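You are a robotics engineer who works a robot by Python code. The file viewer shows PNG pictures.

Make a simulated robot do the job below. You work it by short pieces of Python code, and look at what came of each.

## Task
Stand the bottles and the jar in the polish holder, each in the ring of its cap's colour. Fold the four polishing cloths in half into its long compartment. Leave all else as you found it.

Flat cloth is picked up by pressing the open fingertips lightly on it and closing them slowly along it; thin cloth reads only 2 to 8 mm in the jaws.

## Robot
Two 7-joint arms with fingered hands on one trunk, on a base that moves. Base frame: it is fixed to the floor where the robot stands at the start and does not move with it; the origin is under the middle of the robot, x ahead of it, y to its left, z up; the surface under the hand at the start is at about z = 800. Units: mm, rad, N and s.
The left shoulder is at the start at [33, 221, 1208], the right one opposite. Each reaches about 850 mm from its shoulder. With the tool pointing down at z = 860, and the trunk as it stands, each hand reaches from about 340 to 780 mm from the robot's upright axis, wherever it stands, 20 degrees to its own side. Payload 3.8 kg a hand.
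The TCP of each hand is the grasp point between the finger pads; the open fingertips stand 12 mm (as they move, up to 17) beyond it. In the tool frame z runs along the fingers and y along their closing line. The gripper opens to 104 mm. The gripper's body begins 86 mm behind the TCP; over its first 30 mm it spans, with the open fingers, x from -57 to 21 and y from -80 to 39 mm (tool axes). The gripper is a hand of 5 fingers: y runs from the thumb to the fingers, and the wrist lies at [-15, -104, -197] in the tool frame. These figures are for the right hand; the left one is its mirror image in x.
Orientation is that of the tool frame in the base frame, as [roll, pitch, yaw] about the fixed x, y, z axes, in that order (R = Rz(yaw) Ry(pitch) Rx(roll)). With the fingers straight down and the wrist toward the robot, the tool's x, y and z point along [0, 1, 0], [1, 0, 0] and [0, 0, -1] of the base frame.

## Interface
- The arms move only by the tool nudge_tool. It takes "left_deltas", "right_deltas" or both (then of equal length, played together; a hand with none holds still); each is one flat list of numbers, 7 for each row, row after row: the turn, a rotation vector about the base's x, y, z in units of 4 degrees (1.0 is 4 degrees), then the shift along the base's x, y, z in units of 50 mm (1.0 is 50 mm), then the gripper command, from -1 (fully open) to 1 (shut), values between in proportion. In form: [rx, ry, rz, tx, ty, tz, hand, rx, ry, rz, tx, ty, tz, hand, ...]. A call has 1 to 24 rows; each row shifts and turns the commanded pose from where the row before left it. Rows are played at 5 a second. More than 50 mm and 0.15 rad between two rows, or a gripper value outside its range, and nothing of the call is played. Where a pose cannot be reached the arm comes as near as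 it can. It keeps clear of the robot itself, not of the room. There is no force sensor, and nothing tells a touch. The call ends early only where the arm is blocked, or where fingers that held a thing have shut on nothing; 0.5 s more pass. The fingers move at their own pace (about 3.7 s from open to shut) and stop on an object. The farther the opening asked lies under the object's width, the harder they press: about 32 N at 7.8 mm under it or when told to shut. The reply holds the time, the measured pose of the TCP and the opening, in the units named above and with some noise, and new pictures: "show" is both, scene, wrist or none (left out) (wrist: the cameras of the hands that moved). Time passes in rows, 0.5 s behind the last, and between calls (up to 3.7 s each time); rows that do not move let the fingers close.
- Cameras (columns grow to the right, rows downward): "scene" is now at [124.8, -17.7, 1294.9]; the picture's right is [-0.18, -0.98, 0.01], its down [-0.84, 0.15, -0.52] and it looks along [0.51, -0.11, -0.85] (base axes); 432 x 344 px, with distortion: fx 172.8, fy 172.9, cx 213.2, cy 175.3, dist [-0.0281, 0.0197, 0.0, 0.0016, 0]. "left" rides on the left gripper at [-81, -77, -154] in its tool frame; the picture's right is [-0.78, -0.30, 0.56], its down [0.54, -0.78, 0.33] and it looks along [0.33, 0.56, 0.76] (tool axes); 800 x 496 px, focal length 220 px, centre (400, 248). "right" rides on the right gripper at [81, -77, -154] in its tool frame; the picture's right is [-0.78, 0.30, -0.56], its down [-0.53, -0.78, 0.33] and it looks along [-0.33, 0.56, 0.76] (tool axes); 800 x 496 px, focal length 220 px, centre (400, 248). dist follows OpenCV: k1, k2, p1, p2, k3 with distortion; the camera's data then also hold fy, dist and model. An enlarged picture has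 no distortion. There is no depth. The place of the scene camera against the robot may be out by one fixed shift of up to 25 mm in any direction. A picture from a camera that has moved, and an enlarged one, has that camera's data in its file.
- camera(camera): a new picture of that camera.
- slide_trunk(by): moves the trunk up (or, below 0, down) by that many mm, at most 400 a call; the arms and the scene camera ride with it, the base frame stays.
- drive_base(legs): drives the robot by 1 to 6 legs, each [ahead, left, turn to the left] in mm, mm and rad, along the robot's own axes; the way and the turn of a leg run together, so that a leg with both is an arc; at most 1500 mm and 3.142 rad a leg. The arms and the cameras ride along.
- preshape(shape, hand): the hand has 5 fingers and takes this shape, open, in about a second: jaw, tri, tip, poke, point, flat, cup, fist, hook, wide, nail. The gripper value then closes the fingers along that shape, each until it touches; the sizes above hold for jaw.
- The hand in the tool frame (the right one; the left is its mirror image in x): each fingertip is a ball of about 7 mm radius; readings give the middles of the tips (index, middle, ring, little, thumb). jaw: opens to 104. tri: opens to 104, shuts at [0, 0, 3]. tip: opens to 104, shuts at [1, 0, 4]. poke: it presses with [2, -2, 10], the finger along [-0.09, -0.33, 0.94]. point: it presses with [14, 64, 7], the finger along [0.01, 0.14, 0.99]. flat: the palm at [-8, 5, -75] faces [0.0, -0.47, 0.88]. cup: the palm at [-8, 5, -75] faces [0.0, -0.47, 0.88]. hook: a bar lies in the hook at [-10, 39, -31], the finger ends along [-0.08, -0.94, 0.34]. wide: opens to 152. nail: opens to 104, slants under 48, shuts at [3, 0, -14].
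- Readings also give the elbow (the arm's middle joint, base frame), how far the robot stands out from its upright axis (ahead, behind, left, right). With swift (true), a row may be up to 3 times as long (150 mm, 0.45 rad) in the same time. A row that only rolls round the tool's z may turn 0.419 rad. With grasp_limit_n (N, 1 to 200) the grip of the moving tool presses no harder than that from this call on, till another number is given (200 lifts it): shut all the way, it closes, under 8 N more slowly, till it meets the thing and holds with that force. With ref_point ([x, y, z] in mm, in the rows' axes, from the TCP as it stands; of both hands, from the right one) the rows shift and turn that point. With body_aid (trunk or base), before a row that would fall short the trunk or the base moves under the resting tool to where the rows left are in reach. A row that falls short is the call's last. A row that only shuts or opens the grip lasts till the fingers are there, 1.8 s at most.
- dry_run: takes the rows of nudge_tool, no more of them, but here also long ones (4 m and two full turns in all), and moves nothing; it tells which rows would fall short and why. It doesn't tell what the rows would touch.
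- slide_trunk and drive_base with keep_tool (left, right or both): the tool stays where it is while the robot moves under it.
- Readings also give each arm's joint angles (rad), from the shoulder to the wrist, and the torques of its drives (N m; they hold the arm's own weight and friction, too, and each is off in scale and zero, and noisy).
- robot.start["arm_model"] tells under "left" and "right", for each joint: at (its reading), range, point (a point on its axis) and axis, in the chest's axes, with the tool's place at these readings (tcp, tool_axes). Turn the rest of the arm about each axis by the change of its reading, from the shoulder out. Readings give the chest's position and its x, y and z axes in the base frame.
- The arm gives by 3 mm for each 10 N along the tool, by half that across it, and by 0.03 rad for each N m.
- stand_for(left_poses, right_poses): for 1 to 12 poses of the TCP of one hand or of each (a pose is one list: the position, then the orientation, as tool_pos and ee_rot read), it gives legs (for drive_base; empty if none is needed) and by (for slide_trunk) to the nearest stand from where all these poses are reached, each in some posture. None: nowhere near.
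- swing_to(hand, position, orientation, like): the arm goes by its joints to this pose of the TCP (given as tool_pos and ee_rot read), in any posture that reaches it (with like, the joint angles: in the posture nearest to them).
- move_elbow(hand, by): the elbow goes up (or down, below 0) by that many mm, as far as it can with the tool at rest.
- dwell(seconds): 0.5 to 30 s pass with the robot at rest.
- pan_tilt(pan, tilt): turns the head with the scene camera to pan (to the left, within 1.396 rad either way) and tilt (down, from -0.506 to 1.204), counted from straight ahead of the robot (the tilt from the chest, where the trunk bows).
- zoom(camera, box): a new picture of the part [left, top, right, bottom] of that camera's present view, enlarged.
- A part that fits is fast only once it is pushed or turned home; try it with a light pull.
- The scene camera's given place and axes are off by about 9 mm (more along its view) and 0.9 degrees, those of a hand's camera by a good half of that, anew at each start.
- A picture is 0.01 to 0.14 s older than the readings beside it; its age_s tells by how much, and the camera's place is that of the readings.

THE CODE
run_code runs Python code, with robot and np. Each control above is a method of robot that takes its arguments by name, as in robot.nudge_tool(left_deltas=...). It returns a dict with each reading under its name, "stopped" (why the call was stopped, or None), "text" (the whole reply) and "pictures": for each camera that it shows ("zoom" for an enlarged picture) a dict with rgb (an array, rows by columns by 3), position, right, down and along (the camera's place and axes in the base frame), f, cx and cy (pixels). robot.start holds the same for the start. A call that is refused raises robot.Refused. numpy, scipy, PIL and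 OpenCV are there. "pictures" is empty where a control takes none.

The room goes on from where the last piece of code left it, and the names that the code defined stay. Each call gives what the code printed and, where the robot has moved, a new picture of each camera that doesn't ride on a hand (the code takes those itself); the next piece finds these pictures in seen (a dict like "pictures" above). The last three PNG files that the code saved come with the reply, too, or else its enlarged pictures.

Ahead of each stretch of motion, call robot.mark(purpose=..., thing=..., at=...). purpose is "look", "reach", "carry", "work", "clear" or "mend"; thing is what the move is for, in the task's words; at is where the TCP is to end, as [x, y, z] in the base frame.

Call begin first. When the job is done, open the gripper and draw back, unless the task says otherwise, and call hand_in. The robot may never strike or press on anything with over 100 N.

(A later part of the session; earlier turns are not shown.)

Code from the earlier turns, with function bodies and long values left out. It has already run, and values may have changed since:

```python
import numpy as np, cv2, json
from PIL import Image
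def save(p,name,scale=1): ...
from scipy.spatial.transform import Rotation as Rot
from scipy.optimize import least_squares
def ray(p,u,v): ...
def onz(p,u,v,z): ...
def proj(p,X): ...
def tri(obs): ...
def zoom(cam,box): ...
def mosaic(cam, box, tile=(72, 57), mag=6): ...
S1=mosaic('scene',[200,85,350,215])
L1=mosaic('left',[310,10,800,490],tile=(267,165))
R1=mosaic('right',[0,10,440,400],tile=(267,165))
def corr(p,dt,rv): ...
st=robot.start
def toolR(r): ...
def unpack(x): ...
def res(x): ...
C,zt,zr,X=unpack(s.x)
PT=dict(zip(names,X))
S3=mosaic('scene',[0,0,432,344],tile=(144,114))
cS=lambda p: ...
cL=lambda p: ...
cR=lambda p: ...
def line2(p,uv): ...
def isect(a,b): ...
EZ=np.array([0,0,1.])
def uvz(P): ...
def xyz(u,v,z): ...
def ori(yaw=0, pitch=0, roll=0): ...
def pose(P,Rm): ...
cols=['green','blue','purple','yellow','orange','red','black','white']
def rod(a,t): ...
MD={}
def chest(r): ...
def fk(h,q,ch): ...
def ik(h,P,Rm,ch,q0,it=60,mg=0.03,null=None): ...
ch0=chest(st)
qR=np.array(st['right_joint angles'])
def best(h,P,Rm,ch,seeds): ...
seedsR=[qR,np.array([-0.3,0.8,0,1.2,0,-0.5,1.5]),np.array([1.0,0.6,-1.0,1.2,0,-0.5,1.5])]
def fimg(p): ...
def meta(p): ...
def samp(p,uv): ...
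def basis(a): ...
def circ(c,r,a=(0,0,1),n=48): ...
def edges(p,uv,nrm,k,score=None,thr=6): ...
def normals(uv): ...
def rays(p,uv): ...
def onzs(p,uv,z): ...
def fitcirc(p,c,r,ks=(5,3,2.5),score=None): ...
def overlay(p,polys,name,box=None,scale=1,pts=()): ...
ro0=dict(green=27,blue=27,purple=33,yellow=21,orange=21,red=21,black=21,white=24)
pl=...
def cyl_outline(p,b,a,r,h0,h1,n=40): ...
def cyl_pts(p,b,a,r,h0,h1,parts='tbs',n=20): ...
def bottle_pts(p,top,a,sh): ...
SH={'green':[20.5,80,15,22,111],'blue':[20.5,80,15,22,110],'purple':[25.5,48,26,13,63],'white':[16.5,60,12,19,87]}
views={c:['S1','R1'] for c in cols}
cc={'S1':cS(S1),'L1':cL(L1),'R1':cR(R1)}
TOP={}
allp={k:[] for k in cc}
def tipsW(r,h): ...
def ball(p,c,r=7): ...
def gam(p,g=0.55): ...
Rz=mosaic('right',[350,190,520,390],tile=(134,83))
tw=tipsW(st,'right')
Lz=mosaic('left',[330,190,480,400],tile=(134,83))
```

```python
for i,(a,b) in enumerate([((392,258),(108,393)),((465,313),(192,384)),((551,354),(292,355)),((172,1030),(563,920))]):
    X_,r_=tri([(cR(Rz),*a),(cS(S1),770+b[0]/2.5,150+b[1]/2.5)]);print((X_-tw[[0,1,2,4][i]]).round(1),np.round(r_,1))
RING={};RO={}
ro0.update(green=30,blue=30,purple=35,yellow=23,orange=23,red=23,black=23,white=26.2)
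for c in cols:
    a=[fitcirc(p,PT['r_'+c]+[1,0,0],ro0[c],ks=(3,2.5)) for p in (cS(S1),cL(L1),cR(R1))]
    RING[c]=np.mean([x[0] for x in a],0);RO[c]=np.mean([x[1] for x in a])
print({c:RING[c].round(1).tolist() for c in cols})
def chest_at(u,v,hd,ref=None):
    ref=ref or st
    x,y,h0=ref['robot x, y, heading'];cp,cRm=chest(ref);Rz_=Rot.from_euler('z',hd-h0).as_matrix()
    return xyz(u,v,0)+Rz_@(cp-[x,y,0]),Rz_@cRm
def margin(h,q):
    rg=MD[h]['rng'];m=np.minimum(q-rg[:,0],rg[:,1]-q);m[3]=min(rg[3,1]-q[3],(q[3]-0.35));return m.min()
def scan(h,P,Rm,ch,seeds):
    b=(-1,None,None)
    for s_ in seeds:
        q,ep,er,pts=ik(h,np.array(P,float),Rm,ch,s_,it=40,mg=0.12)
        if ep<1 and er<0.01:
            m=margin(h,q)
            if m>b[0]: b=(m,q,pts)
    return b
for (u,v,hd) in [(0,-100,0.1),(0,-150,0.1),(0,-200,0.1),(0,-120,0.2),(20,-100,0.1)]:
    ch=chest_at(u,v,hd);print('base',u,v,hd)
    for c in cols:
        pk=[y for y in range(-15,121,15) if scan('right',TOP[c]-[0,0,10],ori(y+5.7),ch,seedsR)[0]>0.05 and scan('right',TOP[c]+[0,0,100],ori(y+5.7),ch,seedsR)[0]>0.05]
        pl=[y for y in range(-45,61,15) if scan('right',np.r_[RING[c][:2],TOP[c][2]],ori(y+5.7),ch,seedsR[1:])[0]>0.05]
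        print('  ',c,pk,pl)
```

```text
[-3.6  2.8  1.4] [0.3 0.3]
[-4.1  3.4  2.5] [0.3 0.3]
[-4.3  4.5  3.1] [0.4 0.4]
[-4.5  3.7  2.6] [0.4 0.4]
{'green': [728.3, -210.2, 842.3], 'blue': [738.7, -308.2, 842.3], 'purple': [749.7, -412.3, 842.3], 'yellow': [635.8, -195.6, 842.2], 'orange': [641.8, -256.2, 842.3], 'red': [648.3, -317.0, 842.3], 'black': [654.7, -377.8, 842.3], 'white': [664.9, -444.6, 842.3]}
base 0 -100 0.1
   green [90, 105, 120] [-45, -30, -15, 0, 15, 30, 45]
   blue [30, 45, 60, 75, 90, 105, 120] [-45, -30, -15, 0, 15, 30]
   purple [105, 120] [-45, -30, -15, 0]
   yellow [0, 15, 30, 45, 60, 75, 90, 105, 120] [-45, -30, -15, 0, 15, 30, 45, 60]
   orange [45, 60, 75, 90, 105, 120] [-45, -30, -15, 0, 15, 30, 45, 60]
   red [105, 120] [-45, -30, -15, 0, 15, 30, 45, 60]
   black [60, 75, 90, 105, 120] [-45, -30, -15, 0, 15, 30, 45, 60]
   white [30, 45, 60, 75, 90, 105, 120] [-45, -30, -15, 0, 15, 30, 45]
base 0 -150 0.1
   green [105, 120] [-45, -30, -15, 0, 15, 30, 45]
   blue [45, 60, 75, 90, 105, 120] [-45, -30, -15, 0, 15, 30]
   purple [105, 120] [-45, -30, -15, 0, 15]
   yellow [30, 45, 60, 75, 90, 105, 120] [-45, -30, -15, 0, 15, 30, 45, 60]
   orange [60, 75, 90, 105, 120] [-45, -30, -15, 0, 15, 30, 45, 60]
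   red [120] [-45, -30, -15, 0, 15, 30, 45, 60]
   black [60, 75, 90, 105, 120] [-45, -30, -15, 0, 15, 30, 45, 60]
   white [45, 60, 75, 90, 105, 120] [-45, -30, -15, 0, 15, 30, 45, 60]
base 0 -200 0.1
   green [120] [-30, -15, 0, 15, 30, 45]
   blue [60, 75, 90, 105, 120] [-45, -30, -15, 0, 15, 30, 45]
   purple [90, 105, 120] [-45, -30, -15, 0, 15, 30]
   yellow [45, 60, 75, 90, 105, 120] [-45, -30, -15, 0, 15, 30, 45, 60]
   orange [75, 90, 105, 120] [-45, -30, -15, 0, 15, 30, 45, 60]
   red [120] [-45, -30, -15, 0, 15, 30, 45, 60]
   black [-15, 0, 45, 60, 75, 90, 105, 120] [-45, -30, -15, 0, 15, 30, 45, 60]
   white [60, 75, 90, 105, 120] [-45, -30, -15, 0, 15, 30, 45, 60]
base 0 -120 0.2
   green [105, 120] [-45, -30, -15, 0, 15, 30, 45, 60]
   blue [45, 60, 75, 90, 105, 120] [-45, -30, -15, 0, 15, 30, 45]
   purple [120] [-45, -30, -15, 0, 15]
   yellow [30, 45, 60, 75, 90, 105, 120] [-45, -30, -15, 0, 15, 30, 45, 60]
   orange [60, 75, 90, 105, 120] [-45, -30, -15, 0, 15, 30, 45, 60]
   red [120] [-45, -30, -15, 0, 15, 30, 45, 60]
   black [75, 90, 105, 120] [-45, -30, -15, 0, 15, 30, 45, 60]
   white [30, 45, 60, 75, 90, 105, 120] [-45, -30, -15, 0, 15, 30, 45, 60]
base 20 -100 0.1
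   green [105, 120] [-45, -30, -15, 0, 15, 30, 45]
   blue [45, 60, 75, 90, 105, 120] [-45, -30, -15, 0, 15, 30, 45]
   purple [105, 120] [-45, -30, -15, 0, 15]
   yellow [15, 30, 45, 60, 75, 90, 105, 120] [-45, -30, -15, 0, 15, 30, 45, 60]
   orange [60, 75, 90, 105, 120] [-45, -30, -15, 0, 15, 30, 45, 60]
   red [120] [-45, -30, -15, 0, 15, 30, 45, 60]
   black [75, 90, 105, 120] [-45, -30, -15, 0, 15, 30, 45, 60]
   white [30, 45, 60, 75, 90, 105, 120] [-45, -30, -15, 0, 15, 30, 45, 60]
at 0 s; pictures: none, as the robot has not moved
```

```python
from scipy.spatial.transform import Slerp
last=dict(robot.start)
CMD={h:[np.array(st[h+'_tool_pos']),toolR(st[h+'_ee_rot']),-1.0] for h in('left','right')}
def gcmd(w): return float(np.clip(1-2*w/104.,-1,1))
def rounded(pts,rad):
    """polyline with rounded corners; returns dense points and their waypoint parameter"""
    pts=[np.array(p,float) for p in pts];out=[pts[0]];par=[0.];n=len(pts)
    rad=[rad]*n if np.isscalar(rad) else [0]+list(rad)+[0]
    for i in range(1,n-1):
        a,b,c=pts[i-1],pts[i],pts[i+1];la,lc=np.linalg.norm(b-a)+1e-9,np.linalg.norm(c-b)+1e-9
        ra=min(rad[i],la*(0.5 if i>1 else 1));rc=min(rad[i],lc*(0.5 if i<n-2 else 1))
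        for t in np.linspace(0,1,14):
            out.append((1-t)**2*(b+(a-b)*ra/la)+2*t*(1-t)*b+t*t*(b+(c-b)*rc/lc));par.append((1-t)**2*(i-ra/la)+2*t*(1-t)*i+t*t*(i+rc/lc))
    out.append(pts[-1]);par.append(n-1.)
    return np.array(out),np.array(par)
def plan(paths,rad=40,vmax=40,wmax=0.13,acc=(2.0,3.0),n=None):
    """paths: {hand:[(P,R,grip),...]} from the commanded pose; returns {hand:[(P,R,g) per row]}"""
    D={};S=None
    for h,w in paths.items():
        W=[tuple(CMD[h])]+list(w);pts,par=rounded([x[0] for x in W],rad)
        s=np.linspace(0,len(W)-1,400);par=np.maximum.accumulate(par)+np.arange(len(par))*1e-9
        P=np.stack([np.interp(s,par,pts[:,i]) for i in range(3)],1)
        Rr=Slerp(np.arange(len(W)),Rot.from_matrix([x[1] for x in W]))(s)
        g=np.array([x[2] for x in W])[np.maximum(np.ceil(s-1e-9).astype(int),1)]
        c=np.maximum(np.linalg.norm(np.diff(P,axis=0),axis=1)/vmax,(Rr[1:]*Rr[:-1].inv()).magnitude()/wmax)
        S=c if S is None else np.maximum(S,c);D[h]=(P,Rr,g)
    S=np.r_[0,np.cumsum(S+1e-9)];L=S[-1]
    N=n or int(np.ceil(L+(acc[0]+acc[1])/2));N=max(N,1)
    t=np.linspace(0,N,1000);vel=np.minimum(1,np.minimum((t+0.15)/acc[0],(N-t+0.15)/acc[1]));d=np.r_[0,np.cumsum((vel[1:]+vel[:-1])/2)];d*=L/d[-1]
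    ss=np.interp(np.arange(1,N+1),t,d);fi=np.interp(ss,S,np.arange(400));out={}
    for h,(P,Rr,g) in D.items():
        sl=Slerp(np.arange(400),Rr)
        out[h]=[(np.array([np.interp(f,np.arange(400),P[:,i]) for i in range(3)]),sl(min(f,399)).as_matrix(),float(g[int(round(f))])) for f in fi]
    return out
def rows(seq,start):
    r=[];P,Rm=start[0],start[1]
    for p,R_,g in seq:
        r+=list(np.degrees(Rot.from_matrix(R_@Rm.T).as_rotvec())/4)+list((p-P)/50)+[g];P,Rm=p,R_
    return [float(x) for x in r]
def dry(pl):
    return robot.dry_run(**{h+'_deltas':rows(s,CMD[h]) for h,s in pl.items()})['text']
def status(r,hs=('left','right')):
    for h in hs:
        e=np.array(r[h+'_tool_pos'])-CMD[h][0];er=Rot.from_matrix(toolR(r[h+'_ee_rot'])@CMD[h][1].T).as_rotvec()
        print(h,r[h+'_tool_pos'],'err',e.round(1),np.degrees(er).round(1),'open',r[h+'_opening'],'elbow',r[h+'_elbow'],'q',r[h+'_joint angles'],'tq',r[h+'_joint torques'])
    print('t',r['time_s'],'stopped',r['stopped'],'chest',r['chest position'],'base',r['robot x, y, heading'])
def play(pl,**kw):
    global last
    n=len(next(iter(pl.values())));k=int(np.ceil(n/24));m=int(np.ceil(n/k))
    for i in range(0,n,m):
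        part={h:s[i:i+m] for h,s in pl.items()}
        r=robot.nudge_tool(**{h+'_deltas':rows(s,CMD[h]) for h,s in part.items()},**kw);last=r
        for h,s in part.items(): CMD[h]=list(s[-1])
        if r['stopped']: print('STOPPED',r['text']);break
    status(r,list(pl));return r
for c in cols:
    pk=[y for y in range(-15,121,15) if scan('right',TOP[c]-[0,0,8],ori(y),ch0,seedsR)[0]>0.0 and scan('right',TOP[c]+[0,0,60],ori(y),ch0,seedsR)[0]>0.0]
    pl=[y for y in range(-45,61,15) if scan('right',np.r_[RING[c][:2],TOP[c][2]],ori(y),ch0,seedsR[1:])[0]>0.0]
    print('  ',c,pk,pl)
for y in (30,45,60,75):
    c='green';g=gcmd(55)
    p=plan({'right':[(TOP[c]+[0,0,45],ori(y),g),(TOP[c]-[0,0,8],ori(y),g),(TOP[c]+[0,0,90],ori(y),g),(RING[c]+[0,0,150],ori(0),g),(RING[c]+[0,0,80],ori(0),g)]},rad=0,n=24)
    print(y,dry(p))
```

```text
green [45, 60, 75, 90, 105, 120] [-30, -15, 0, 15, 30]
   blue [-15, 0, 15, 30, 45, 60, 75, 90, 105, 120] [-30, -15, 0]
   purple [75, 90, 105, 120] []
   yellow [-15, 0, 15, 30, 45, 60, 75, 90, 105, 120] [-45, -30, -15, 0, 15, 30, 45, 60]
   orange [15, 30, 45, 60, 75, 90, 105, 120] [-45, -30, -15, 0, 15, 30, 45, 60]
   red [60, 75, 90, 105, 120] [-45, -30, -15, 0, 15, 30, 45, 60]
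   black [45, 60, 75, 90, 105, 120] [-45, -30, -15, 0, 15, 30, 45]
   white [-15, 0, 15, 30, 45, 60, 75, 90, 105, 120] [-45, -30, -15, 0, 15]
30 right hand would fall short: row 15, 16, 17, 18, 19, 20, 21 (row 15: joint 2, 7 at its end (1 is at the shoulder); short by 10.0 mm and 0.017 rad; another posture of the arm reaches the last pose; with body_aid the robot looks for a place from which the rows are in reach)
right fingertips at the last pose, as now bent (base frame): [[786.0, -204.0, 919.0], [787.0, -221.0, 918.0], [787.0, -238.0, 922.0], [785.0, -253.0, 941.0], [669.0, -210.0, 920.0]]
45 right hand would fall short: row 17, 18, 19, 20, 21 (row 17: joint 2, 7 at its end (1 is at the shoulder); short by 11.0 mm and 0.035 rad; another posture of the arm reaches the last pose; with body_aid the robot looks for a place from which the rows are in reach)
right fingertips at the last pose, as now bent (base frame): [[786.0, -204.0, 919.0], [787.0, -221.0, 918.0], [787.0, -238.0, 922.0], [785.0, -253.0, 941.0], [669.0, -210.0, 920.0]]
60 right hand would fall short: row 20, 21 (row 20: joint 5, 7 at its end (1 is at the shoulder); short by 20.0 mm and 0.052 rad; another posture of the arm reaches the last pose; with body_aid the robot looks for a place from which the rows are in reach)
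right fingertips at the last pose, as now bent (base frame): [[786.0, -204.0, 920.0], [787.0, -221.0, 919.0], [787.0, -238.0, 923.0], [785.0, -253.0, 942.0], [669.0, -210.0, 921.0]]
75 right hand would fall short: row 21, 22, 23, 24 (row 21: joint 5, 7 at its end (1 is at the shoulder); short by 47.0 mm and 0.14 rad; another posture of the arm reaches the last pose; with body_aid the robot looks for a place from which the rows are in reach)
right fingertips at the last pose, as now bent (base frame): [[787.0, -204.0, 919.0], [788.0, -221.0, 918.0], [788.0, -238.0, 922.0], [786.0, -253.0, 941.0], [670.0, -210.0, 920.0]]
at 0 s; pictures: scene
```

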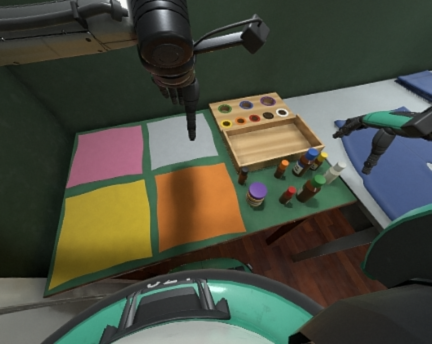

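```python
def swivel(h,pts):
    S_,E_,W_=pts[1],pts[3],pts[5];n=(W_-S_)/np.linalg.norm(W_-S_);e=E_-S_;e-=n*(e@n)
    dn=-EZ+n*n[2];dn/=np.linalg.norm(dn);o=np.cross(n,dn)*(1 if h=='right' else -1)
    return np.degrees(np.arctan2(e@o,e@dn))
rng_=np.random.default_rng(0)
def manifold(h,P,Rm,ch,n=70,mg=0.02):
    out=[]
    for i in range(n):
        rg=MD[h]['rng'];q0=rng_.uniform(rg[:,0],rg[:,1])*0.85
        q,ep,er,pts=ik(h,np.array(P,float),Rm,ch,q0,it=50,mg=mg)
        if ep<1 and er<0.01: out.append((swivel(h,pts),q,pts))
    return sorted(out,key=lambda x:x[0])
def showm(h,P,Rm,ch,step=12):
    lastv={}
    for sw,q,pts in manifold(h,P,Rm,ch):
        key=(q[5]>0,abs(q[4])>1.6)
        if sw-lastv.get(key,-999)>step: print('   ',round(sw),q.round(2),pts[3].round(0));lastv[key]=sw
print('now',swivel('right',fk('right',qR,ch0)[2]))
for nm,P,y in [('pick45',TOP['green']-[0,0,8],45),('pick75',TOP['green']-[0,0,8],75),('red75',TOP['red']-[0,0,8],75),('mid',[500,-290,990],25),('place',RING['green']+[0,0,80],0)]:
    print(nm);showm('right',P,ori(y),ch0)
```

```text
now -147.87129676179575
pick45
    -169 [-0.24  2.54 -0.76  2.27 -2.12 -0.55 -2.67] [ 125. -403. 1419.]
    -166 [-0.19  2.5  -0.77  2.27  0.95  0.51  0.52] [ 114. -412. 1416.]
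    -153 [ 0.02  2.34 -0.83  2.27 -2.64 -0.38 -2.26] [  65. -445. 1395.]
    -149 [ 0.08  2.31 -0.86  2.27  0.36  0.35  1.01] [  53. -452. 1388.]
    -129 [ 0.55  2.12 -1.12  2.27  2.53 -0.4  -1.29] [ -13. -484. 1329.]
    -120 [ 0.83  2.07 -1.31  2.27 -0.9   0.49  2.08] [ -38. -491. 1297.]
    -104 [ 1.4   2.05 -1.73  2.27 -1.22  0.7   2.29] [ -73. -493. 1230.]
    -83 [ 2.03  2.18 -2.15  2.27  1.67 -1.01 -0.76] [ -97. -474. 1138.]
    -82 [-1.1   0.95  0.98  2.27 -1.48  1.02  2.38] [ -97. -474. 1136.]
    -71 [-0.86  0.84  0.86  2.27  1.56 -1.18 -0.75] [ -99. -454. 1088.]
    -64 [ 2.41  2.38 -2.33  2.27 -1.64  1.29  2.38] [ -95. -439. 1059.]
    -58 [ 2.5   2.44 -2.36  2.27  1.45 -1.37 -0.77] [ -90. -425. 1037.]
    -44 [-0.44  0.53  0.75  2.27 -1.82  1.59  2.33] [ -68. -385.  987.]
    -43 [-0.43  0.52  0.75  2.27  1.31 -1.6  -0.81] [ -67. -383.  985.]
    -31 [-0.28  0.37  0.75  2.27  1.2  -1.77 -0.87] [ -40. -346.  952.]
    -26 [-0.23  0.32  0.76  2.27 -1.99  1.83  2.25] [ -28. -332.  943.]
    -16 [-0.1   0.19  0.79  2.27  1.03 -1.97 -0.97] [   3. -298.  926.]
    92 [ 1.57 -0.38  1.85  2.27  2.11  1.97  0.47] [ 314. -139. 1178.]
    102 [ 1.75 -0.32  1.97  2.27 -1.15 -1.83 -2.75] [ 319. -154. 1223.]
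    142 [2.3  0.03 2.29 2.27 1.63 1.26 0.25] [ 277. -252. 1369.]
    155 [2.47 0.18 2.35 2.27 1.5  1.05 0.26] [ 243. -295. 1400.]
pick75
    -171 [-0.36  2.54 -0.63  2.09  0.56  0.78  0.53] [ 155. -401. 1406.]
    -169 [-0.34  2.52 -0.63  2.09 -2.62 -0.77 -2.58] [ 149. -406. 1405.]
    -158 [-0.22  2.38 -0.64  2.09  0.27  0.71  0.77] [ 115. -434. 1392.]
    -145 [-0.02  2.21 -0.68  2.09 -0.11  0.69  1.08] [  72. -466. 1364.]
    -134 [ 0.18  2.09 -0.77  2.09  2.77 -0.73 -1.85] [  42. -485. 1337.]
    -130 [ 0.29  2.04 -0.83  2.09 -0.48  0.76  1.38] [  30. -491. 1323.]
    -117 [ 0.71  1.92 -1.13  2.09  2.38 -0.86 -1.55] [-1.000e+00 -5.040e+02  1.277e+03]
    -116 [ 0.75  1.92 -1.16  2.09 -0.78  0.87  1.6 ] [  -3. -505. 1273.]
    -103 [ 1.4   1.88 -1.67  2.09  2.15 -1.02 -1.39] [ -27. -508. 1220.]
    -92 [ 1.9   1.94 -2.06  2.09 -1.14  1.16  1.83] [ -40. -503. 1175.]
    -89 [-1.12  1.18  0.99  2.09  1.96 -1.2  -1.29] [ -43. -500. 1161.]
    -79 [ 2.31  2.06 -2.34  2.09 -1.3   1.33  1.9 ] [ -48. -489. 1120.]
    -71 [ 2.47  2.15 -2.42  2.09  1.76 -1.44 -1.22] [ -48. -477. 1089.]
    -49 [-0.33  0.71  0.63  2.09 -1.61  1.76  1.95] [ -29. -425. 1007.]
    -35 [-0.17  0.54  0.64  2.09  1.39 -1.96 -1.22] [  -4. -386.  968.]
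    -32 [-0.15  0.51  0.65  2.09 -1.78  1.99  1.92] [   1. -379.  963.]
    95 [ 1.61 -0.33  1.84  2.09  1.78  1.99  0.06] [ 318. -153. 1189.]
    146 [2.31 0.08 2.34 2.09 1.25 1.27 0.1 ] [ 276. -266. 1368.]
    159 [ 2.46  0.23  2.41  2.09 -2.06 -1.1  -2.96] [ 243. -308. 1394.]
    172 [2.59 0.38 2.47 2.09 0.9  0.95 0.29] [ 209. -347. 1407.]
red75
    -169 [-0.5   2.54 -0.46  2.2   0.77  0.59  0.4 ] [ 183. -397. 1389.]
    -167 [-0.48  2.51 -0.46  2.2  -2.42 -0.57 -2.71] [ 178. -403. 1387.]
    -154 [-0.36  2.32 -0.46  2.2  -2.84 -0.47 -2.36] [ 137. -444. 1368.]
    -149 [-0.3   2.25 -0.47  2.2   0.12  0.46  0.93] [ 123. -456. 1359.]
    -138 [-0.15  2.09 -0.52  2.2   2.83 -0.47 -1.85] [  89. -481. 1331.]
    -133 [-0.07  2.03 -0.56  2.2  -0.47  0.5   1.42] [  76. -490. 1318.]
    -116 [ 0.49  1.82 -0.98  2.2   2.22 -0.66 -1.37] [  29. -510. 1260.]
    -113 [ 0.68  1.8  -1.15  2.2  -0.99  0.7   1.82] [  21. -512. 1247.]
    -93 [-1.12  1.28  0.82  2.2   1.85 -0.97 -1.16] [ -19. -507. 1166.]
    -92 [ 2.05  1.88 -2.35  2.2  -1.3   0.98  1.99] [ -21. -506. 1163.]
    -71 [-0.62  0.99  0.49  2.2   1.62 -1.28 -1.1 ] [ -42. -473. 1077.]
    -69 [-0.58  0.95  0.48  2.2  -1.55  1.32  2.04] [ -43. -467. 1068.]
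    -61 [-0.49  0.85  0.46  2.2  -1.62  1.43  2.04] [ -44. -448. 1039.]
    -58 [-0.46  0.79  0.46  2.2   1.49 -1.48 -1.1 ] [ -44. -438. 1026.]
    -46 [-0.35  0.63  0.46  2.2  -1.76  1.65  2.02] [ -38. -403.  989.]
    -38 [-0.28  0.51  0.47  2.2   1.31 -1.77 -1.15] [ -29. -375.  966.]
    -30 [-0.21  0.4   0.5   2.2  -1.92  1.88  1.95] [ -18. -346.  948.]
    116 [ 1.9  -0.38  2.22  2.2   1.75  1.63  0.04] [ 309. -134. 1258.]
mid
    -152 [-0.4   2.55 -0.05  1.94 -0.02  0.18  2.26] [ 171. -386. 1408.]
    -148 [-0.4   2.5  -0.02  1.94  2.84 -0.18 -0.63] [ 166. -397. 1401.]
    -128 [-0.43  2.19  0.18  1.94  1.92 -0.39  0.09] [ 144. -456. 1346.]
    -115 [-0.53  2.01  0.38  1.94  1.7  -0.55  0.18] [ 133. -481. 1301.]
    -107 [ 2.45  1.24 -2.55  1.94 -1.54  0.66 -2.94] [ 127. -492. 1270.]
    -106 [ 2.42  1.26 -2.5   1.94  1.59 -0.68  0.2 ] [ 127. -493. 1265.]
    -90 [ 1.55  1.37 -1.52  1.94 -1.71  0.9  -2.96] [ 121. -501. 1200.]
    -90 [ 1.51  1.37 -1.47  1.94  1.42 -0.9   0.18] [ 120. -501. 1198.]
    -74 [ 0.72  1.23 -0.57  1.94  1.28 -1.12  0.12] [ 120. -491. 1133.]
    -50 [ 0.47  0.9  -0.14  1.94  1.06 -1.41 -0.01] [ 131. -446. 1047.]
    -37 [ 0.45  0.7  -0.01  1.94  0.93 -1.56 -0.11] [ 141. -409. 1010.]
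    -31 [ 0.45  0.6   0.05  1.94 -2.29  1.63  2.98] [ 147. -388.  995.]
    -24 [ 0.46  0.5   0.1   1.94  0.78 -1.69 -0.23] [ 155. -364.  982.]
    -1 [ 0.53  0.16  0.28  1.94  0.47 -1.88 -0.49] [ 183. -276.  961.]
    9 [ 0.58  0.01  0.37  1.94 -2.84  1.93  2.51] [ 197. -235.  965.]
    36 [ 0.78 -0.35  0.64  1.94 -0.13 -1.96 -1.02] [ 231. -139. 1007.]
    139 [ 2.39 -0.38  2.47  1.94  1.79  1.    1.19] [ 255. -130. 1378.]
    139 [ 2.39 -0.38  2.47  1.94 -1.36 -1.   -1.95] [ 255. -131. 1379.]
place
    -143 [ 1.83  0.25 -2.53  0.77  2.14 -0.52  0.43] [ 320. -277. 1236.]
    -132 [ 1.78  0.31 -2.35  0.77 -1.22  0.58 -2.66] [ 318. -289. 1225.]
    -111 [ 1.66  0.39 -1.97  0.77 -1.59  0.71 -2.62] [ 314. -306. 1198.]
    -110 [ 1.65  0.39 -1.96  0.77 -1.6   0.71 -2.62] [ 314. -306. 1197.]
    -94 [ 1.53  0.41 -1.64  0.77 -1.86  0.82 -2.65] [ 310. -311. 1172.]
    -71 [ 1.36  0.39 -1.22  0.77  0.97 -0.94  0.42] [ 305. -307. 1138.]
    -71 [ 1.36  0.39 -1.21  0.77 -2.18  0.94 -2.72] [ 305. -307. 1138.]
    -49 [ 1.22  0.31 -0.8   0.77  0.66 -1.04  0.3 ] [ 301. -289. 1109.]
    -18 [ 1.11  0.13 -0.29  0.77  0.25 -1.12  0.12] [ 298. -251. 1083.]
    30 [ 1.15 -0.2   0.5   0.77 -0.4  -1.1  -0.21] [ 299. -178. 1091.]
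    42 [ 1.19 -0.26  0.69  0.77  2.59  1.07  2.86] [ 301. -164. 1101.]
    43 [ 1.2  -0.27  0.71  0.77 -0.57 -1.07 -0.29] [ 301. -163. 1102.]
    59 [ 1.28 -0.34  0.99  0.77 -0.78 -1.   -0.38] [ 304. -147. 1121.]
    117 [ 1.7  -0.35  2.08  0.77 -1.63 -0.68 -0.54] [ 317. -144. 1206.]
    127 [ 1.76 -0.31  2.26  0.77  1.33  0.62  2.62] [ 319. -152. 1219.]
    132 [ 1.78 -0.29  2.35  0.77 -1.91 -0.59 -0.51] [ 319. -157. 1225.]
at 0 s; pictures: none, as the robot has not moved
```

```python
def ik_sw(h,P,Rm,ch,q0,sw,mg=0.02):
    m=MD[h]
    def f(q):
        p,Rr,pts,_=fk(h,q,ch);return np.r_[(P-p)/3,100*Rot.from_matrix(Rm@Rr.T).as_rotvec(),0.05*(swivel(h,pts)-sw)]
    s=least_squares(f,np.clip(q0,m['rng'][:,0]+mg+1e-3,m['rng'][:,1]-mg-1e-3),bounds=(m['rng'][:,0]+mg,m['rng'][:,1]-mg));return s.x,np.linalg.norm(s.fun[:6])
def camT(h): return np.array([81 if h=='right' else -81,-77,-154.])
for y,z,sw in[(30,990,-65),(45,990,-70),(20,1000,-60),(30,1000,-85)]:
    q1,e=ik_sw('right',np.r_[TOP['green'][:2],z],ori(y),ch0,[-0.6,0.8,0.7,2.3,1.4,-1.2,-0.6],sw);print(y,z,q1.round(2),round(e,2))
    for t in np.linspace(0,1,7):
        p,Rr,pts,_=fk('right',qR+(q1-qR)*t,ch0);print('   ',p.round(0),'tool z',Rr[:,2].round(2),'cam',(p+Rr@camT('right')).round(0),'elbow',pts[3].round(0))
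```

```text
30 990 [-0.82  0.81  1.08  2.42  1.52 -1.31 -0.36] 0.0
    [ 331. -437.  979.] tool z [ 0. -0. -1.] cam [ 253. -355. 1133.] elbow [  11. -418. 1424.]
    [ 408. -328.  965.] tool z [ 0.19  0.05 -0.98] cam [ 286. -276. 1101.] elbow [  57. -466. 1368.]
    [ 448. -257.  974.] tool z [ 0.31  0.08 -0.95] cam [ 306. -215. 1094.] elbow [  78. -497. 1296.]
    [ 457. -241.  988.] tool z [ 0.32  0.05 -0.95] cam [ 316. -193. 1106.] elbow [  69. -512. 1220.]
    [ 434. -267.  992.] tool z [ 0.22  0.02 -0.97] cam [ 305. -214. 1122.] elbow [  32. -509. 1153.]
    [ 379. -315.  989.] tool z [ 0.09  0.01 -1.  ] cam [ 264. -268. 1134.] elbow [ -28. -489. 1105.]
    [ 293. -366.  990.] tool z [-0. -0. -1.] cam [ 186. -334. 1144.] elbow [-102. -450. 1084.]
45 990 [-0.89  0.91  1.11  2.32  1.71 -1.31 -0.64] 0.0
    [ 331. -437.  979.] tool z [ 0. -0. -1.] cam [ 253. -355. 1133.] elbow [  11. -418. 1424.]
    [ 411. -340.  965.] tool z [ 0.19  0.01 -0.98] cam [ 289. -282. 1099.] elbow [  59. -463. 1372.]
    [ 452. -278.  967.] tool z [ 0.29  0.   -0.96] cam [ 313. -227. 1086.] elbow [  82. -494. 1305.]
    [ 457. -263.  972.] tool z [ 0.26 -0.04 -0.96] cam [ 321. -207. 1092.] elbow [  76. -510. 1234.]
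    [ 430. -283.  972.] tool z [ 0.14 -0.06 -0.99] cam [ 307. -230. 1107.] elbow [  41. -512. 1171.]
    [ 373. -322.  975.] tool z [ 0.02 -0.04 -1.  ] cam [ 261. -287. 1125.] elbow [ -17. -498. 1126.]
    [ 293. -366.  990.] tool z [-0. -0. -1.] cam [ 182. -363. 1144.] elbow [ -89. -468. 1108.]
20 1000 [-0.74  0.75  1.07  2.49  1.39 -1.38 -0.16] 0.0
    [ 331. -437.  979.] tool z [ 0. -0. -1.] cam [ 253. -355. 1133.] elbow [  11. -418. 1424.]
    [ 410. -322.  968.] tool z [ 0.2   0.07 -0.98] cam [ 286. -272. 1104.] elbow [  55. -468. 1366.]
    [ 450. -248.  986.] tool z [ 0.34  0.11 -0.93] cam [ 306. -208. 1103.] elbow [  75. -499. 1292.]
    [ 461. -232. 1007.] tool z [ 0.36  0.09 -0.93] cam [ 316. -184. 1121.] elbow [  66. -513. 1214.]
    [ 440. -262. 1015.] tool z [ 0.28  0.05 -0.96] cam [ 308. -205. 1140.] elbow [  30. -507. 1143.]
    [ 383. -314. 1009.] tool z [ 0.14  0.02 -0.99] cam [ 269. -256. 1150.] elbow [ -29. -483. 1091.]
    [ 293. -366. 1000.] tool z [-0. -0. -1.] cam [ 193. -316. 1154.] elbow [-100. -439. 1064.]
30 1000 [-1.13  0.9   1.3   2.43  1.65 -1.13 -0.35] 0.0
    [ 331. -437.  979.] tool z [ 0. -0. -1.] cam [ 253. -355. 1133.] elbow [  11. -418. 1424.]
    [ 401. -318.  956.] tool z [ 0.14  0.07 -0.99] cam [ 284. -271. 1099.] elbow [  66. -463. 1371.]
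    [ 433. -237.  959.] tool z [ 0.23  0.13 -0.96] cam [ 298. -207. 1091.] elbow [  90. -494. 1301.]
    [ 440. -214.  972.] tool z [ 0.24  0.14 -0.96] cam [ 304. -185. 1102.] elbow [  79. -510. 1229.]
    [ 422. -243.  980.] tool z [ 0.18  0.11 -0.98] cam [ 296. -209. 1119.] elbow [  34. -512. 1172.]
    [ 372. -302.  985.] tool z [ 0.08  0.07 -0.99] cam [ 258. -268. 1134.] elbow [ -34. -499. 1141.]
    [ 293. -366. 1000.] tool z [-0.  0. -1.] cam [ 186. -334. 1154.] elbow [-113. -468. 1145.]
at 0 s; pictures: none, as the robot has not moved
```

```python
OFF=np.array([-4.1,3.6,2.4])   # measured place minus told place of the right hand
# camera mount in the tool frame
def mount_from(pc,Pt,Rt):
    Rc=np.stack([pc['right'],pc['down'],pc['along']],1);u_,_,vt=np.linalg.svd(Rc)
    return Rt.T@(np.array(pc['position'])-Pt),Rt.T@(u_@vt)
MNT={'right':mount_from(cR(R1),np.array(st['right_tool_pos'])+OFF,toolR(st['right_ee_rot']))}
print(MNT)
c='green';P=TOP[c]+[0,0,50]-OFF
robot.mark(purpose='reach',thing='green-capped bottle',at=list(map(float,TOP[c]-[0,0,8]-OFF)))
r=robot.preshape(shape='tri',hand='right');print(r['right_fingertips'],r['right_opening'],r['time_s'])
q1,e=ik_sw('right',P,ori(40),ch0,[-0.6,0.8,0.7,2.3,1.4,-1.2,-0.6],-68);print(q1.round(2),e)
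ps=pose(P,ori(40))
r=robot.swing_to(hand='right',position=ps[:3],orientation=ps[3:],like=[float(x) for x in q1]);last=r
CMD['right']=[P,ori(40),-1.0];status(r);print(r['right_fingertips'])
save(robot.camera(camera='right')['pictures']['right'],'r.png',1.5)
```

```text
{'right': (array([  81.16068038,  -76.61523763, -150.985555  ]), array([[-0.78371663, -0.52724695, -0.32832743],
       [ 0.29652081, -0.78207906,  0.54811291],
       [-0.54576886,  0.33220928,  0.76926806]]))}
[[9.1, 58.2, 3.1], [-9.6, 58.7, 4.0], [-25.8, -8.7, -50.1], [-37.3, -7.8, -56.5], [0.1, -58.7, 2.2]] 102.0 0.9
[-0.84  0.86  1.02  2.33  1.6  -1.28 -0.58] 9.624931133526029e-14
left [429.0, -43.9, 1058.8] err [ 0.1 -0.1 -0.2] [0. 0. 0.] open 103.6 elbow [316.1, 298.9, 1216.0] q [1.665, 0.37, -1.443, 2.004, 0.984, -1.696, 1.553] tq [11.67, -0.32, 5.92, -1.67, -1.12, 0.09, 0.13]
right [297.4, -369.5, 968.1] err [-0.  -0.2 -0.3] [ 0.   0.1 -0.2] open 102.0 elbow [-94.1, -459.0, 1093.1] q [-0.841, 0.86, 1.018, 2.328, 1.597, -1.279, -0.579] tq [0.97, 6.44, 5.85, 3.03, 0.35, 0.35, 0.01]
t 4.6 stopped None chest [-6.6, -0.0, 1211.7] base [1.1, -1.2, -0.004]
[[9.1, 58.2, 3.1], [-9.6, 58.7, 4.0], [-25.4, -6.7, -55.2], [-36.3, -8.7, -61.5], [0.4, -59.6, 2.1]]
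at 5 s; pictures: scene, r.png
```

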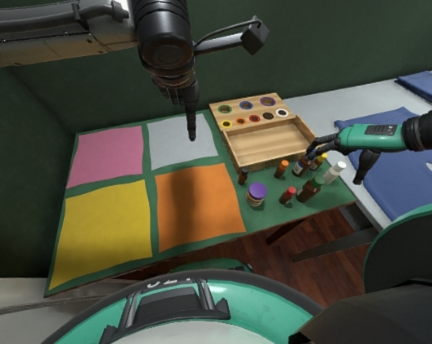

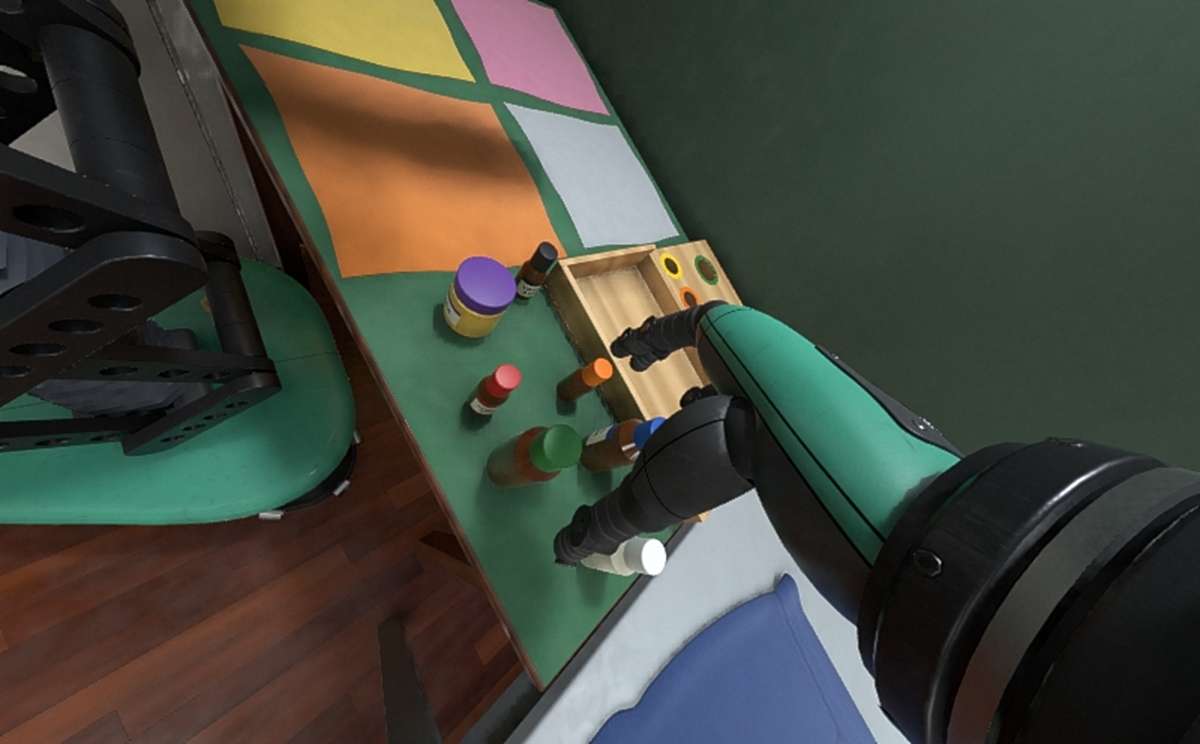

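```python
CAMT={'right':(np.array([81,-77,-154.]),None)}
def told_mount(p,r,h): return mount_from(p,np.array(r[h+'_tool_pos']),toolR(r[h+'_ee_rot']))
TM={'right':told_mount(R1,st,'right'),'left':told_mount(L1,st,'left')}
def camR(p):
    u_,_,vt=np.linalg.svd(np.stack([p['right'],p['down'],p['along']],1));return u_@vt
def setcam(p,pos,Rc):
    q=dict(p);q['position']=pos;q['right'],q['down'],q['along']=Rc.T;return q
def tool_of(p,mnt):
    Rt=camR(p)@mnt[1].T;return np.array(p['position'])-Rt@mnt[0],Rt
def handcam(p,h,off):
    Pt,Rt=tool_of(p,TM[h]);return setcam(p,Pt+off+Rt@MNT[h][0],Rt@MNT[h][1])
STAND={c:TOP[c].copy() for c in cols}   # cap tops of the bottles that stand somewhere known
FREE=set(cols)                          # rings still empty
def feat(p,skip=()):
    uvs=[];ns=[]
    H,W=p['rgb'].shape[:2]
    vis=lambda X:((np.array(X)-p['position'])@p['along']>60)
    for c in cols:
        if vis(RING[c]) and 'r'+c not in skip: uv=proj(p,circ(RING[c],RO[c],n=40));uvs.append(uv);ns.append(normals(uv))
        if c in STAND and c not in skip and vis(STAND[c]):
            uv,nr,lb=bottle_pts(p,STAND[c],(0,0,1),SH[c])
            if c not in FREE: uv,nr=uv[lb==0],nr[lb==0]
            uvs.append(uv);ns.append(nr)
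    return np.vstack(uvs),np.vstack(ns)
def register(p,skip=(),ks=(12,7,4,2.5),sp=4.,sr=0.01,verbose=True):
    fimg(p);x=np.zeros(6)
    for k in ks:
        uv,nr=feat(corr(p,x[:3],x[3:]),skip);e,ok=edges(p,uv,nr,k,thr=9)
        def rs(x):
            uv,_=feat(corr(p,x[:3],x[3:]),skip);d=((e-uv)*nr).sum(1)[ok];s=max(0.6,k/5)
            return np.r_[np.sign(d)*np.sqrt(np.log1p((d/s)**2))*0.5,x[:3]/sp,x[3:]/sr]
        s=least_squares(rs,x,x_scale=[1,1,1,.003,.003,.003],diff_step=None);x=s.x
    q=corr(p,x[:3],x[3:]);uv,_=feat(q,skip);d=((e-uv)*nr).sum(1)[ok]
    if verbose: print('reg',x[:3].round(1),np.degrees(x[3:]).round(2),'n',ok.sum(),'inl',(abs(d)<1).sum(),'med',np.median(abs(d)).round(2))
    q['_uv']=uv;return q
def meta(p): return {k:v for k,v in p.items() if k not in('rgb','_f','_uv')}
def hand_state(q,p,h):
    Pt,Rt=tool_of(p,TM[h]);Pm,Rm=tool_of(q,MNT[h])
    print('true-told',(Pm-Pt).round(1),np.degrees(Rot.from_matrix(Rm@Rt.T).as_rotvec()).round(2));return Pm-Pt,Rm@Rt.T
Ra=mosaic('right',[200,120,500,420],tile=(267,165))
q=register(handcam(Ra,'right',OFF));o_,dR=hand_state(q,Ra,'right')
overlay(q,[],'o.png',box=(100,50,1000,900),scale=1.4,pts=[q['_uv']]);
```

```text
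reg [ 0.8 -1.4  0.9] [ 0.01 -0.29  0.16] n 693 inl 660 med 0.31
true-told [-2.5  2.5  3.9] [ 0.01 -0.29  0.16]
at 5 s; pictures: o.png
```

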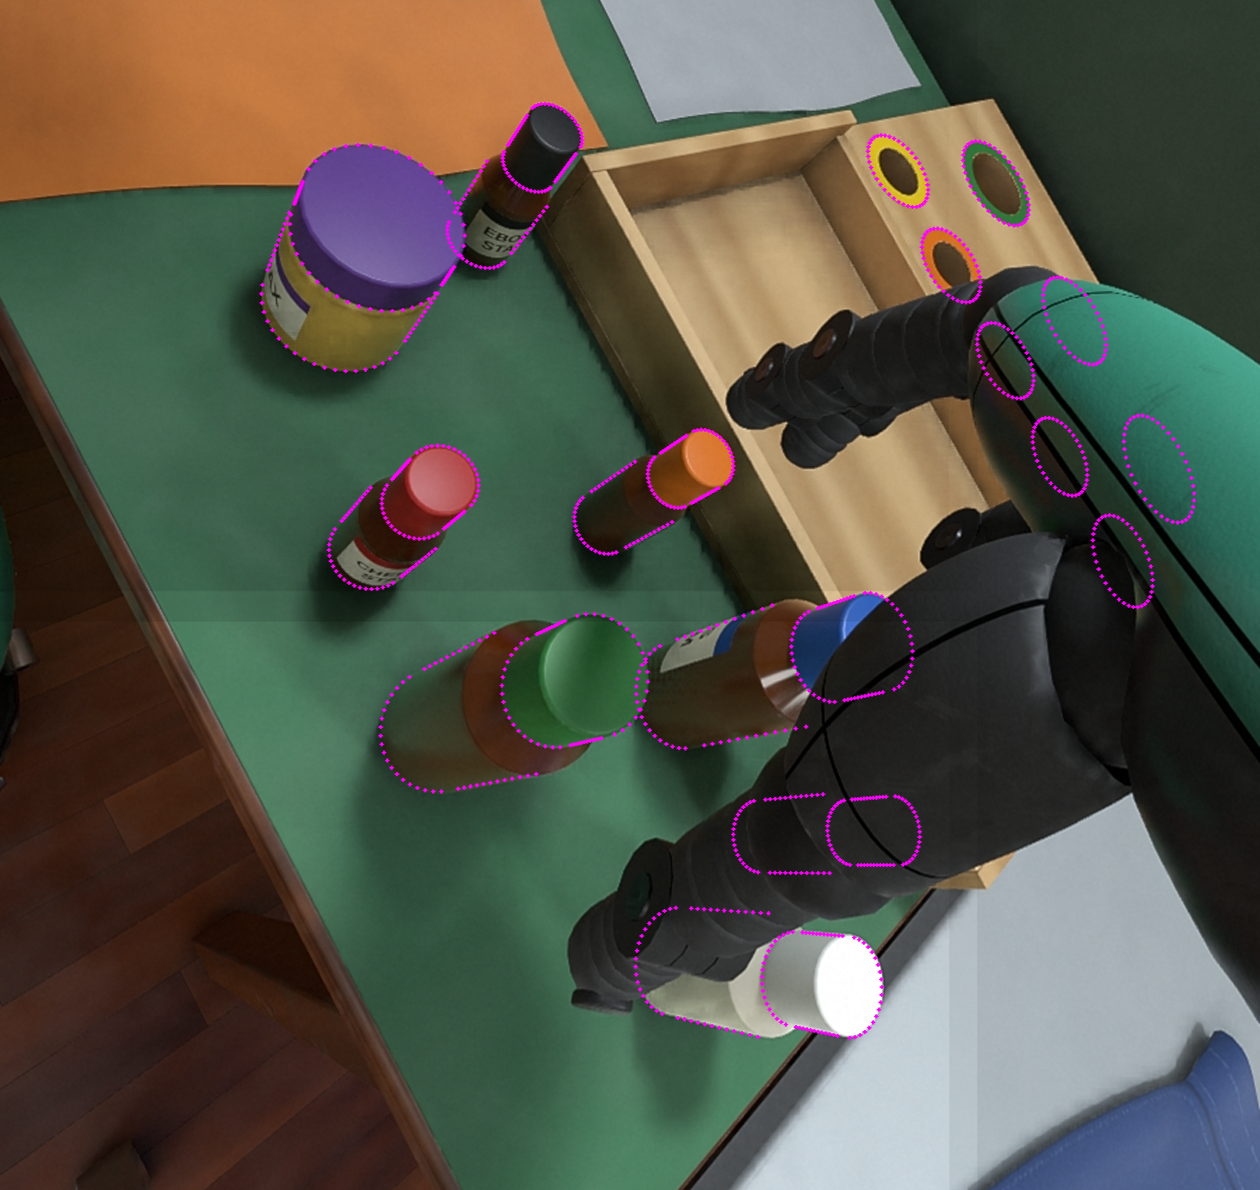

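```python
Sa=mosaic('scene',[215,85,400,215],tile=(108,86))
qs=register(cS(Sa),ks=(5,3,2.5))
tw=tipsW(last,'right')+o_
overlay(gam(qs),[ball(qs,t) for t in tw[[0,1,4]]],'o.png',box=(330,150,830,520),scale=2.5);
overlay(gam(q),[ball(q,t) for t in tw[[0,1,4]]],'o2.png',box=(420,250,820,820),scale=2);
c='green';g=gcmd(50)
p=plan({'right':[(TOP[c]-[0,0,8]-o_,ori(40),g),(TOP[c]+[0,0,75]-o_,ori(40),g),(RING[c]+[-20,0,160],ori(0),g),(RING[c]+[0,0,80],ori(0),g)]},rad=0,n=24)
print(dry(p))
```

```text
reg [-0.3  0.8  0.2] [-0.03 -0.   -0.05] n 935 inl 900 med 0.21
every row is in reach
right fingertips at the last pose, as now bent (base frame): [[786.0, -202.0, 919.0], [787.0, -220.0, 918.0], [721.0, -235.0, 977.0], [719.0, -246.0, 984.0], [668.0, -210.0, 920.0]]
at 5 s; pictures: scene, o.png, o2.png
```

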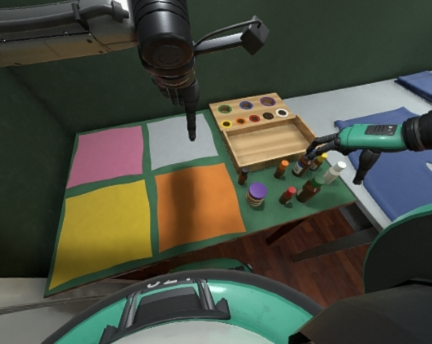

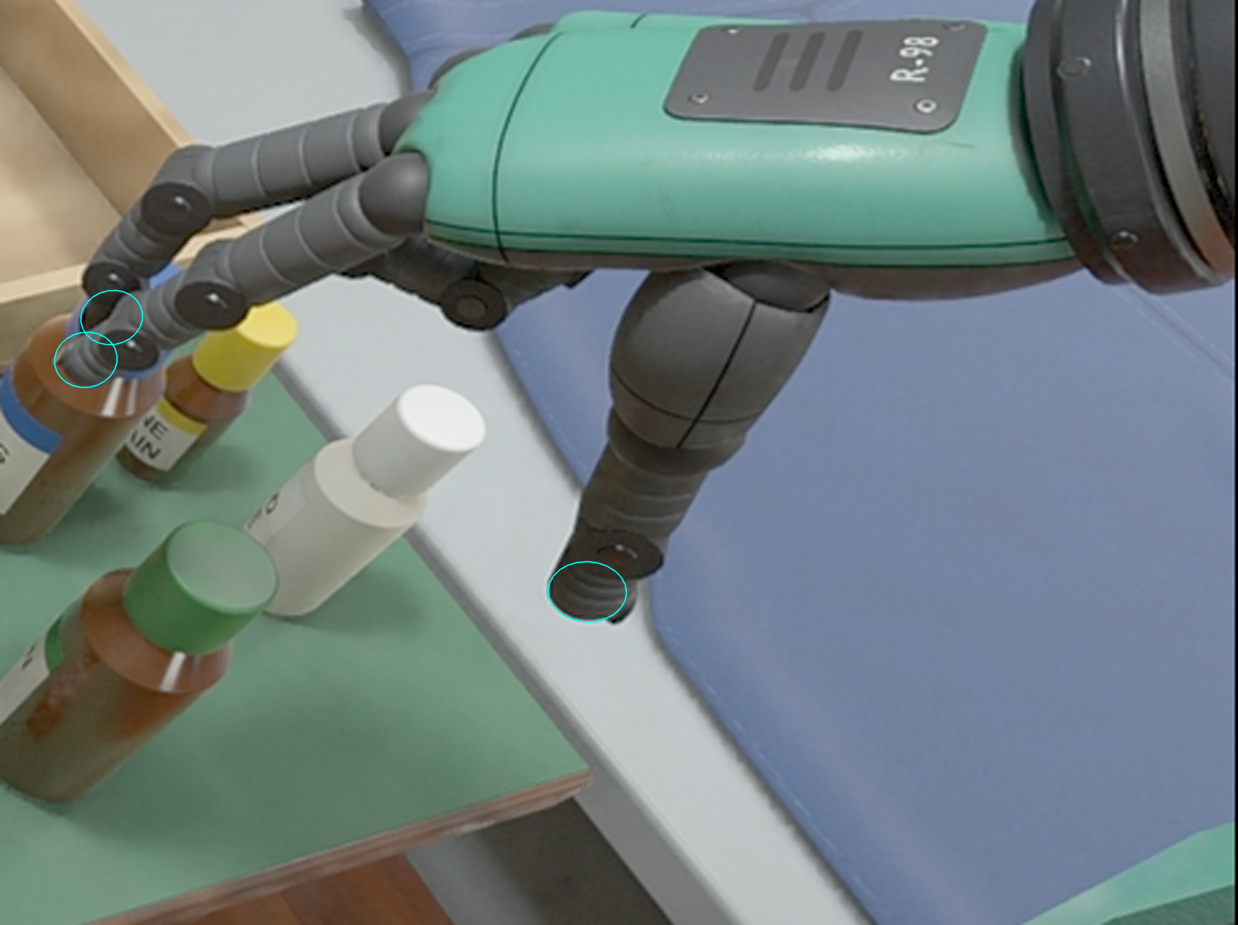

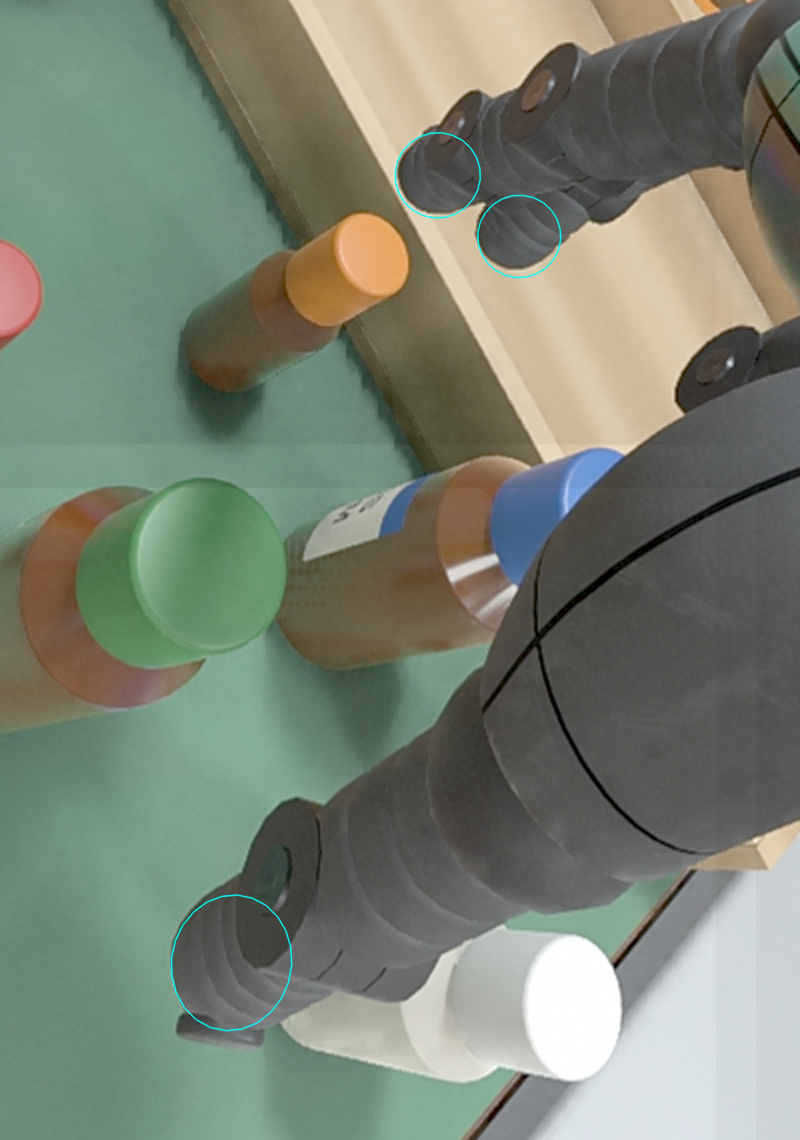

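```python
def grasp(c,o_,dz=-7.5,wopen=46,force=15,n=8,yaw=None):
    Rm=CMD['right'][1];P=TOP[c]+[0,0,dz]-o_-Rm@np.array([0,1.0,0])
    mid=np.r_[P[:2],max(P[2]+22,(P[2]+CMD['right'][0][2])/2)]
    pl=plan({'right':[(mid,Rm,gcmd(wopen)),(P,Rm,gcmd(wopen))]},rad=10,n=n)
    pl['right']+=[(P,Rm,gcmd(wopen)),(P,Rm,1.0)]
    r=play(pl,grasp_limit_n=force);print(r['right_fingertips']);return r
r=grasp('green',o_)
Rb=mosaic('right',[200,120,500,420],tile=(267,165))
q=register(handcam(Rb,'right',o_));o2,dR=hand_state(q,Rb,'right')
overlay(gam(q,0.7),[ball(q,t) for t in (tipsW(last,'right')+o2)[[0,1,4]]],'o.png',box=(100,50,1000,900),scale=1.4,pts=[q['_uv']]);
```

```text
right [295.3, -369.4, 908.8] err [ 0.2 -0.6 -0.6] [-0.   0.2 -0.2] open 23.8 elbow [-102.0, -443.0, 1072.0] q [-0.808, 0.785, 0.834, 2.283, 1.473, -1.201, -0.672] tq [0.67, 6.4, 5.82, 4.71, 0.48, 0.3, 0.04]
t 8.3 stopped None chest [-6.3, 0.0, 1210.6] base [1.1, -1.2, -0.004]
[[8.8, 16.6, 4.5], [-8.2, 18.6, 2.8], [-25.0, -7.2, -60.5], [-36.3, -8.5, -65.8], [-0.1, -19.9, 2.3]]
reg [-0.8 -1.1 -0.1] [ 0.21 -0.38  0.19] n 588 inl 548 med 0.3
true-told [-2.2  2.3  4.4] [ 0.21 -0.38  0.19]
at 8 s; pictures: scene, o.png
```

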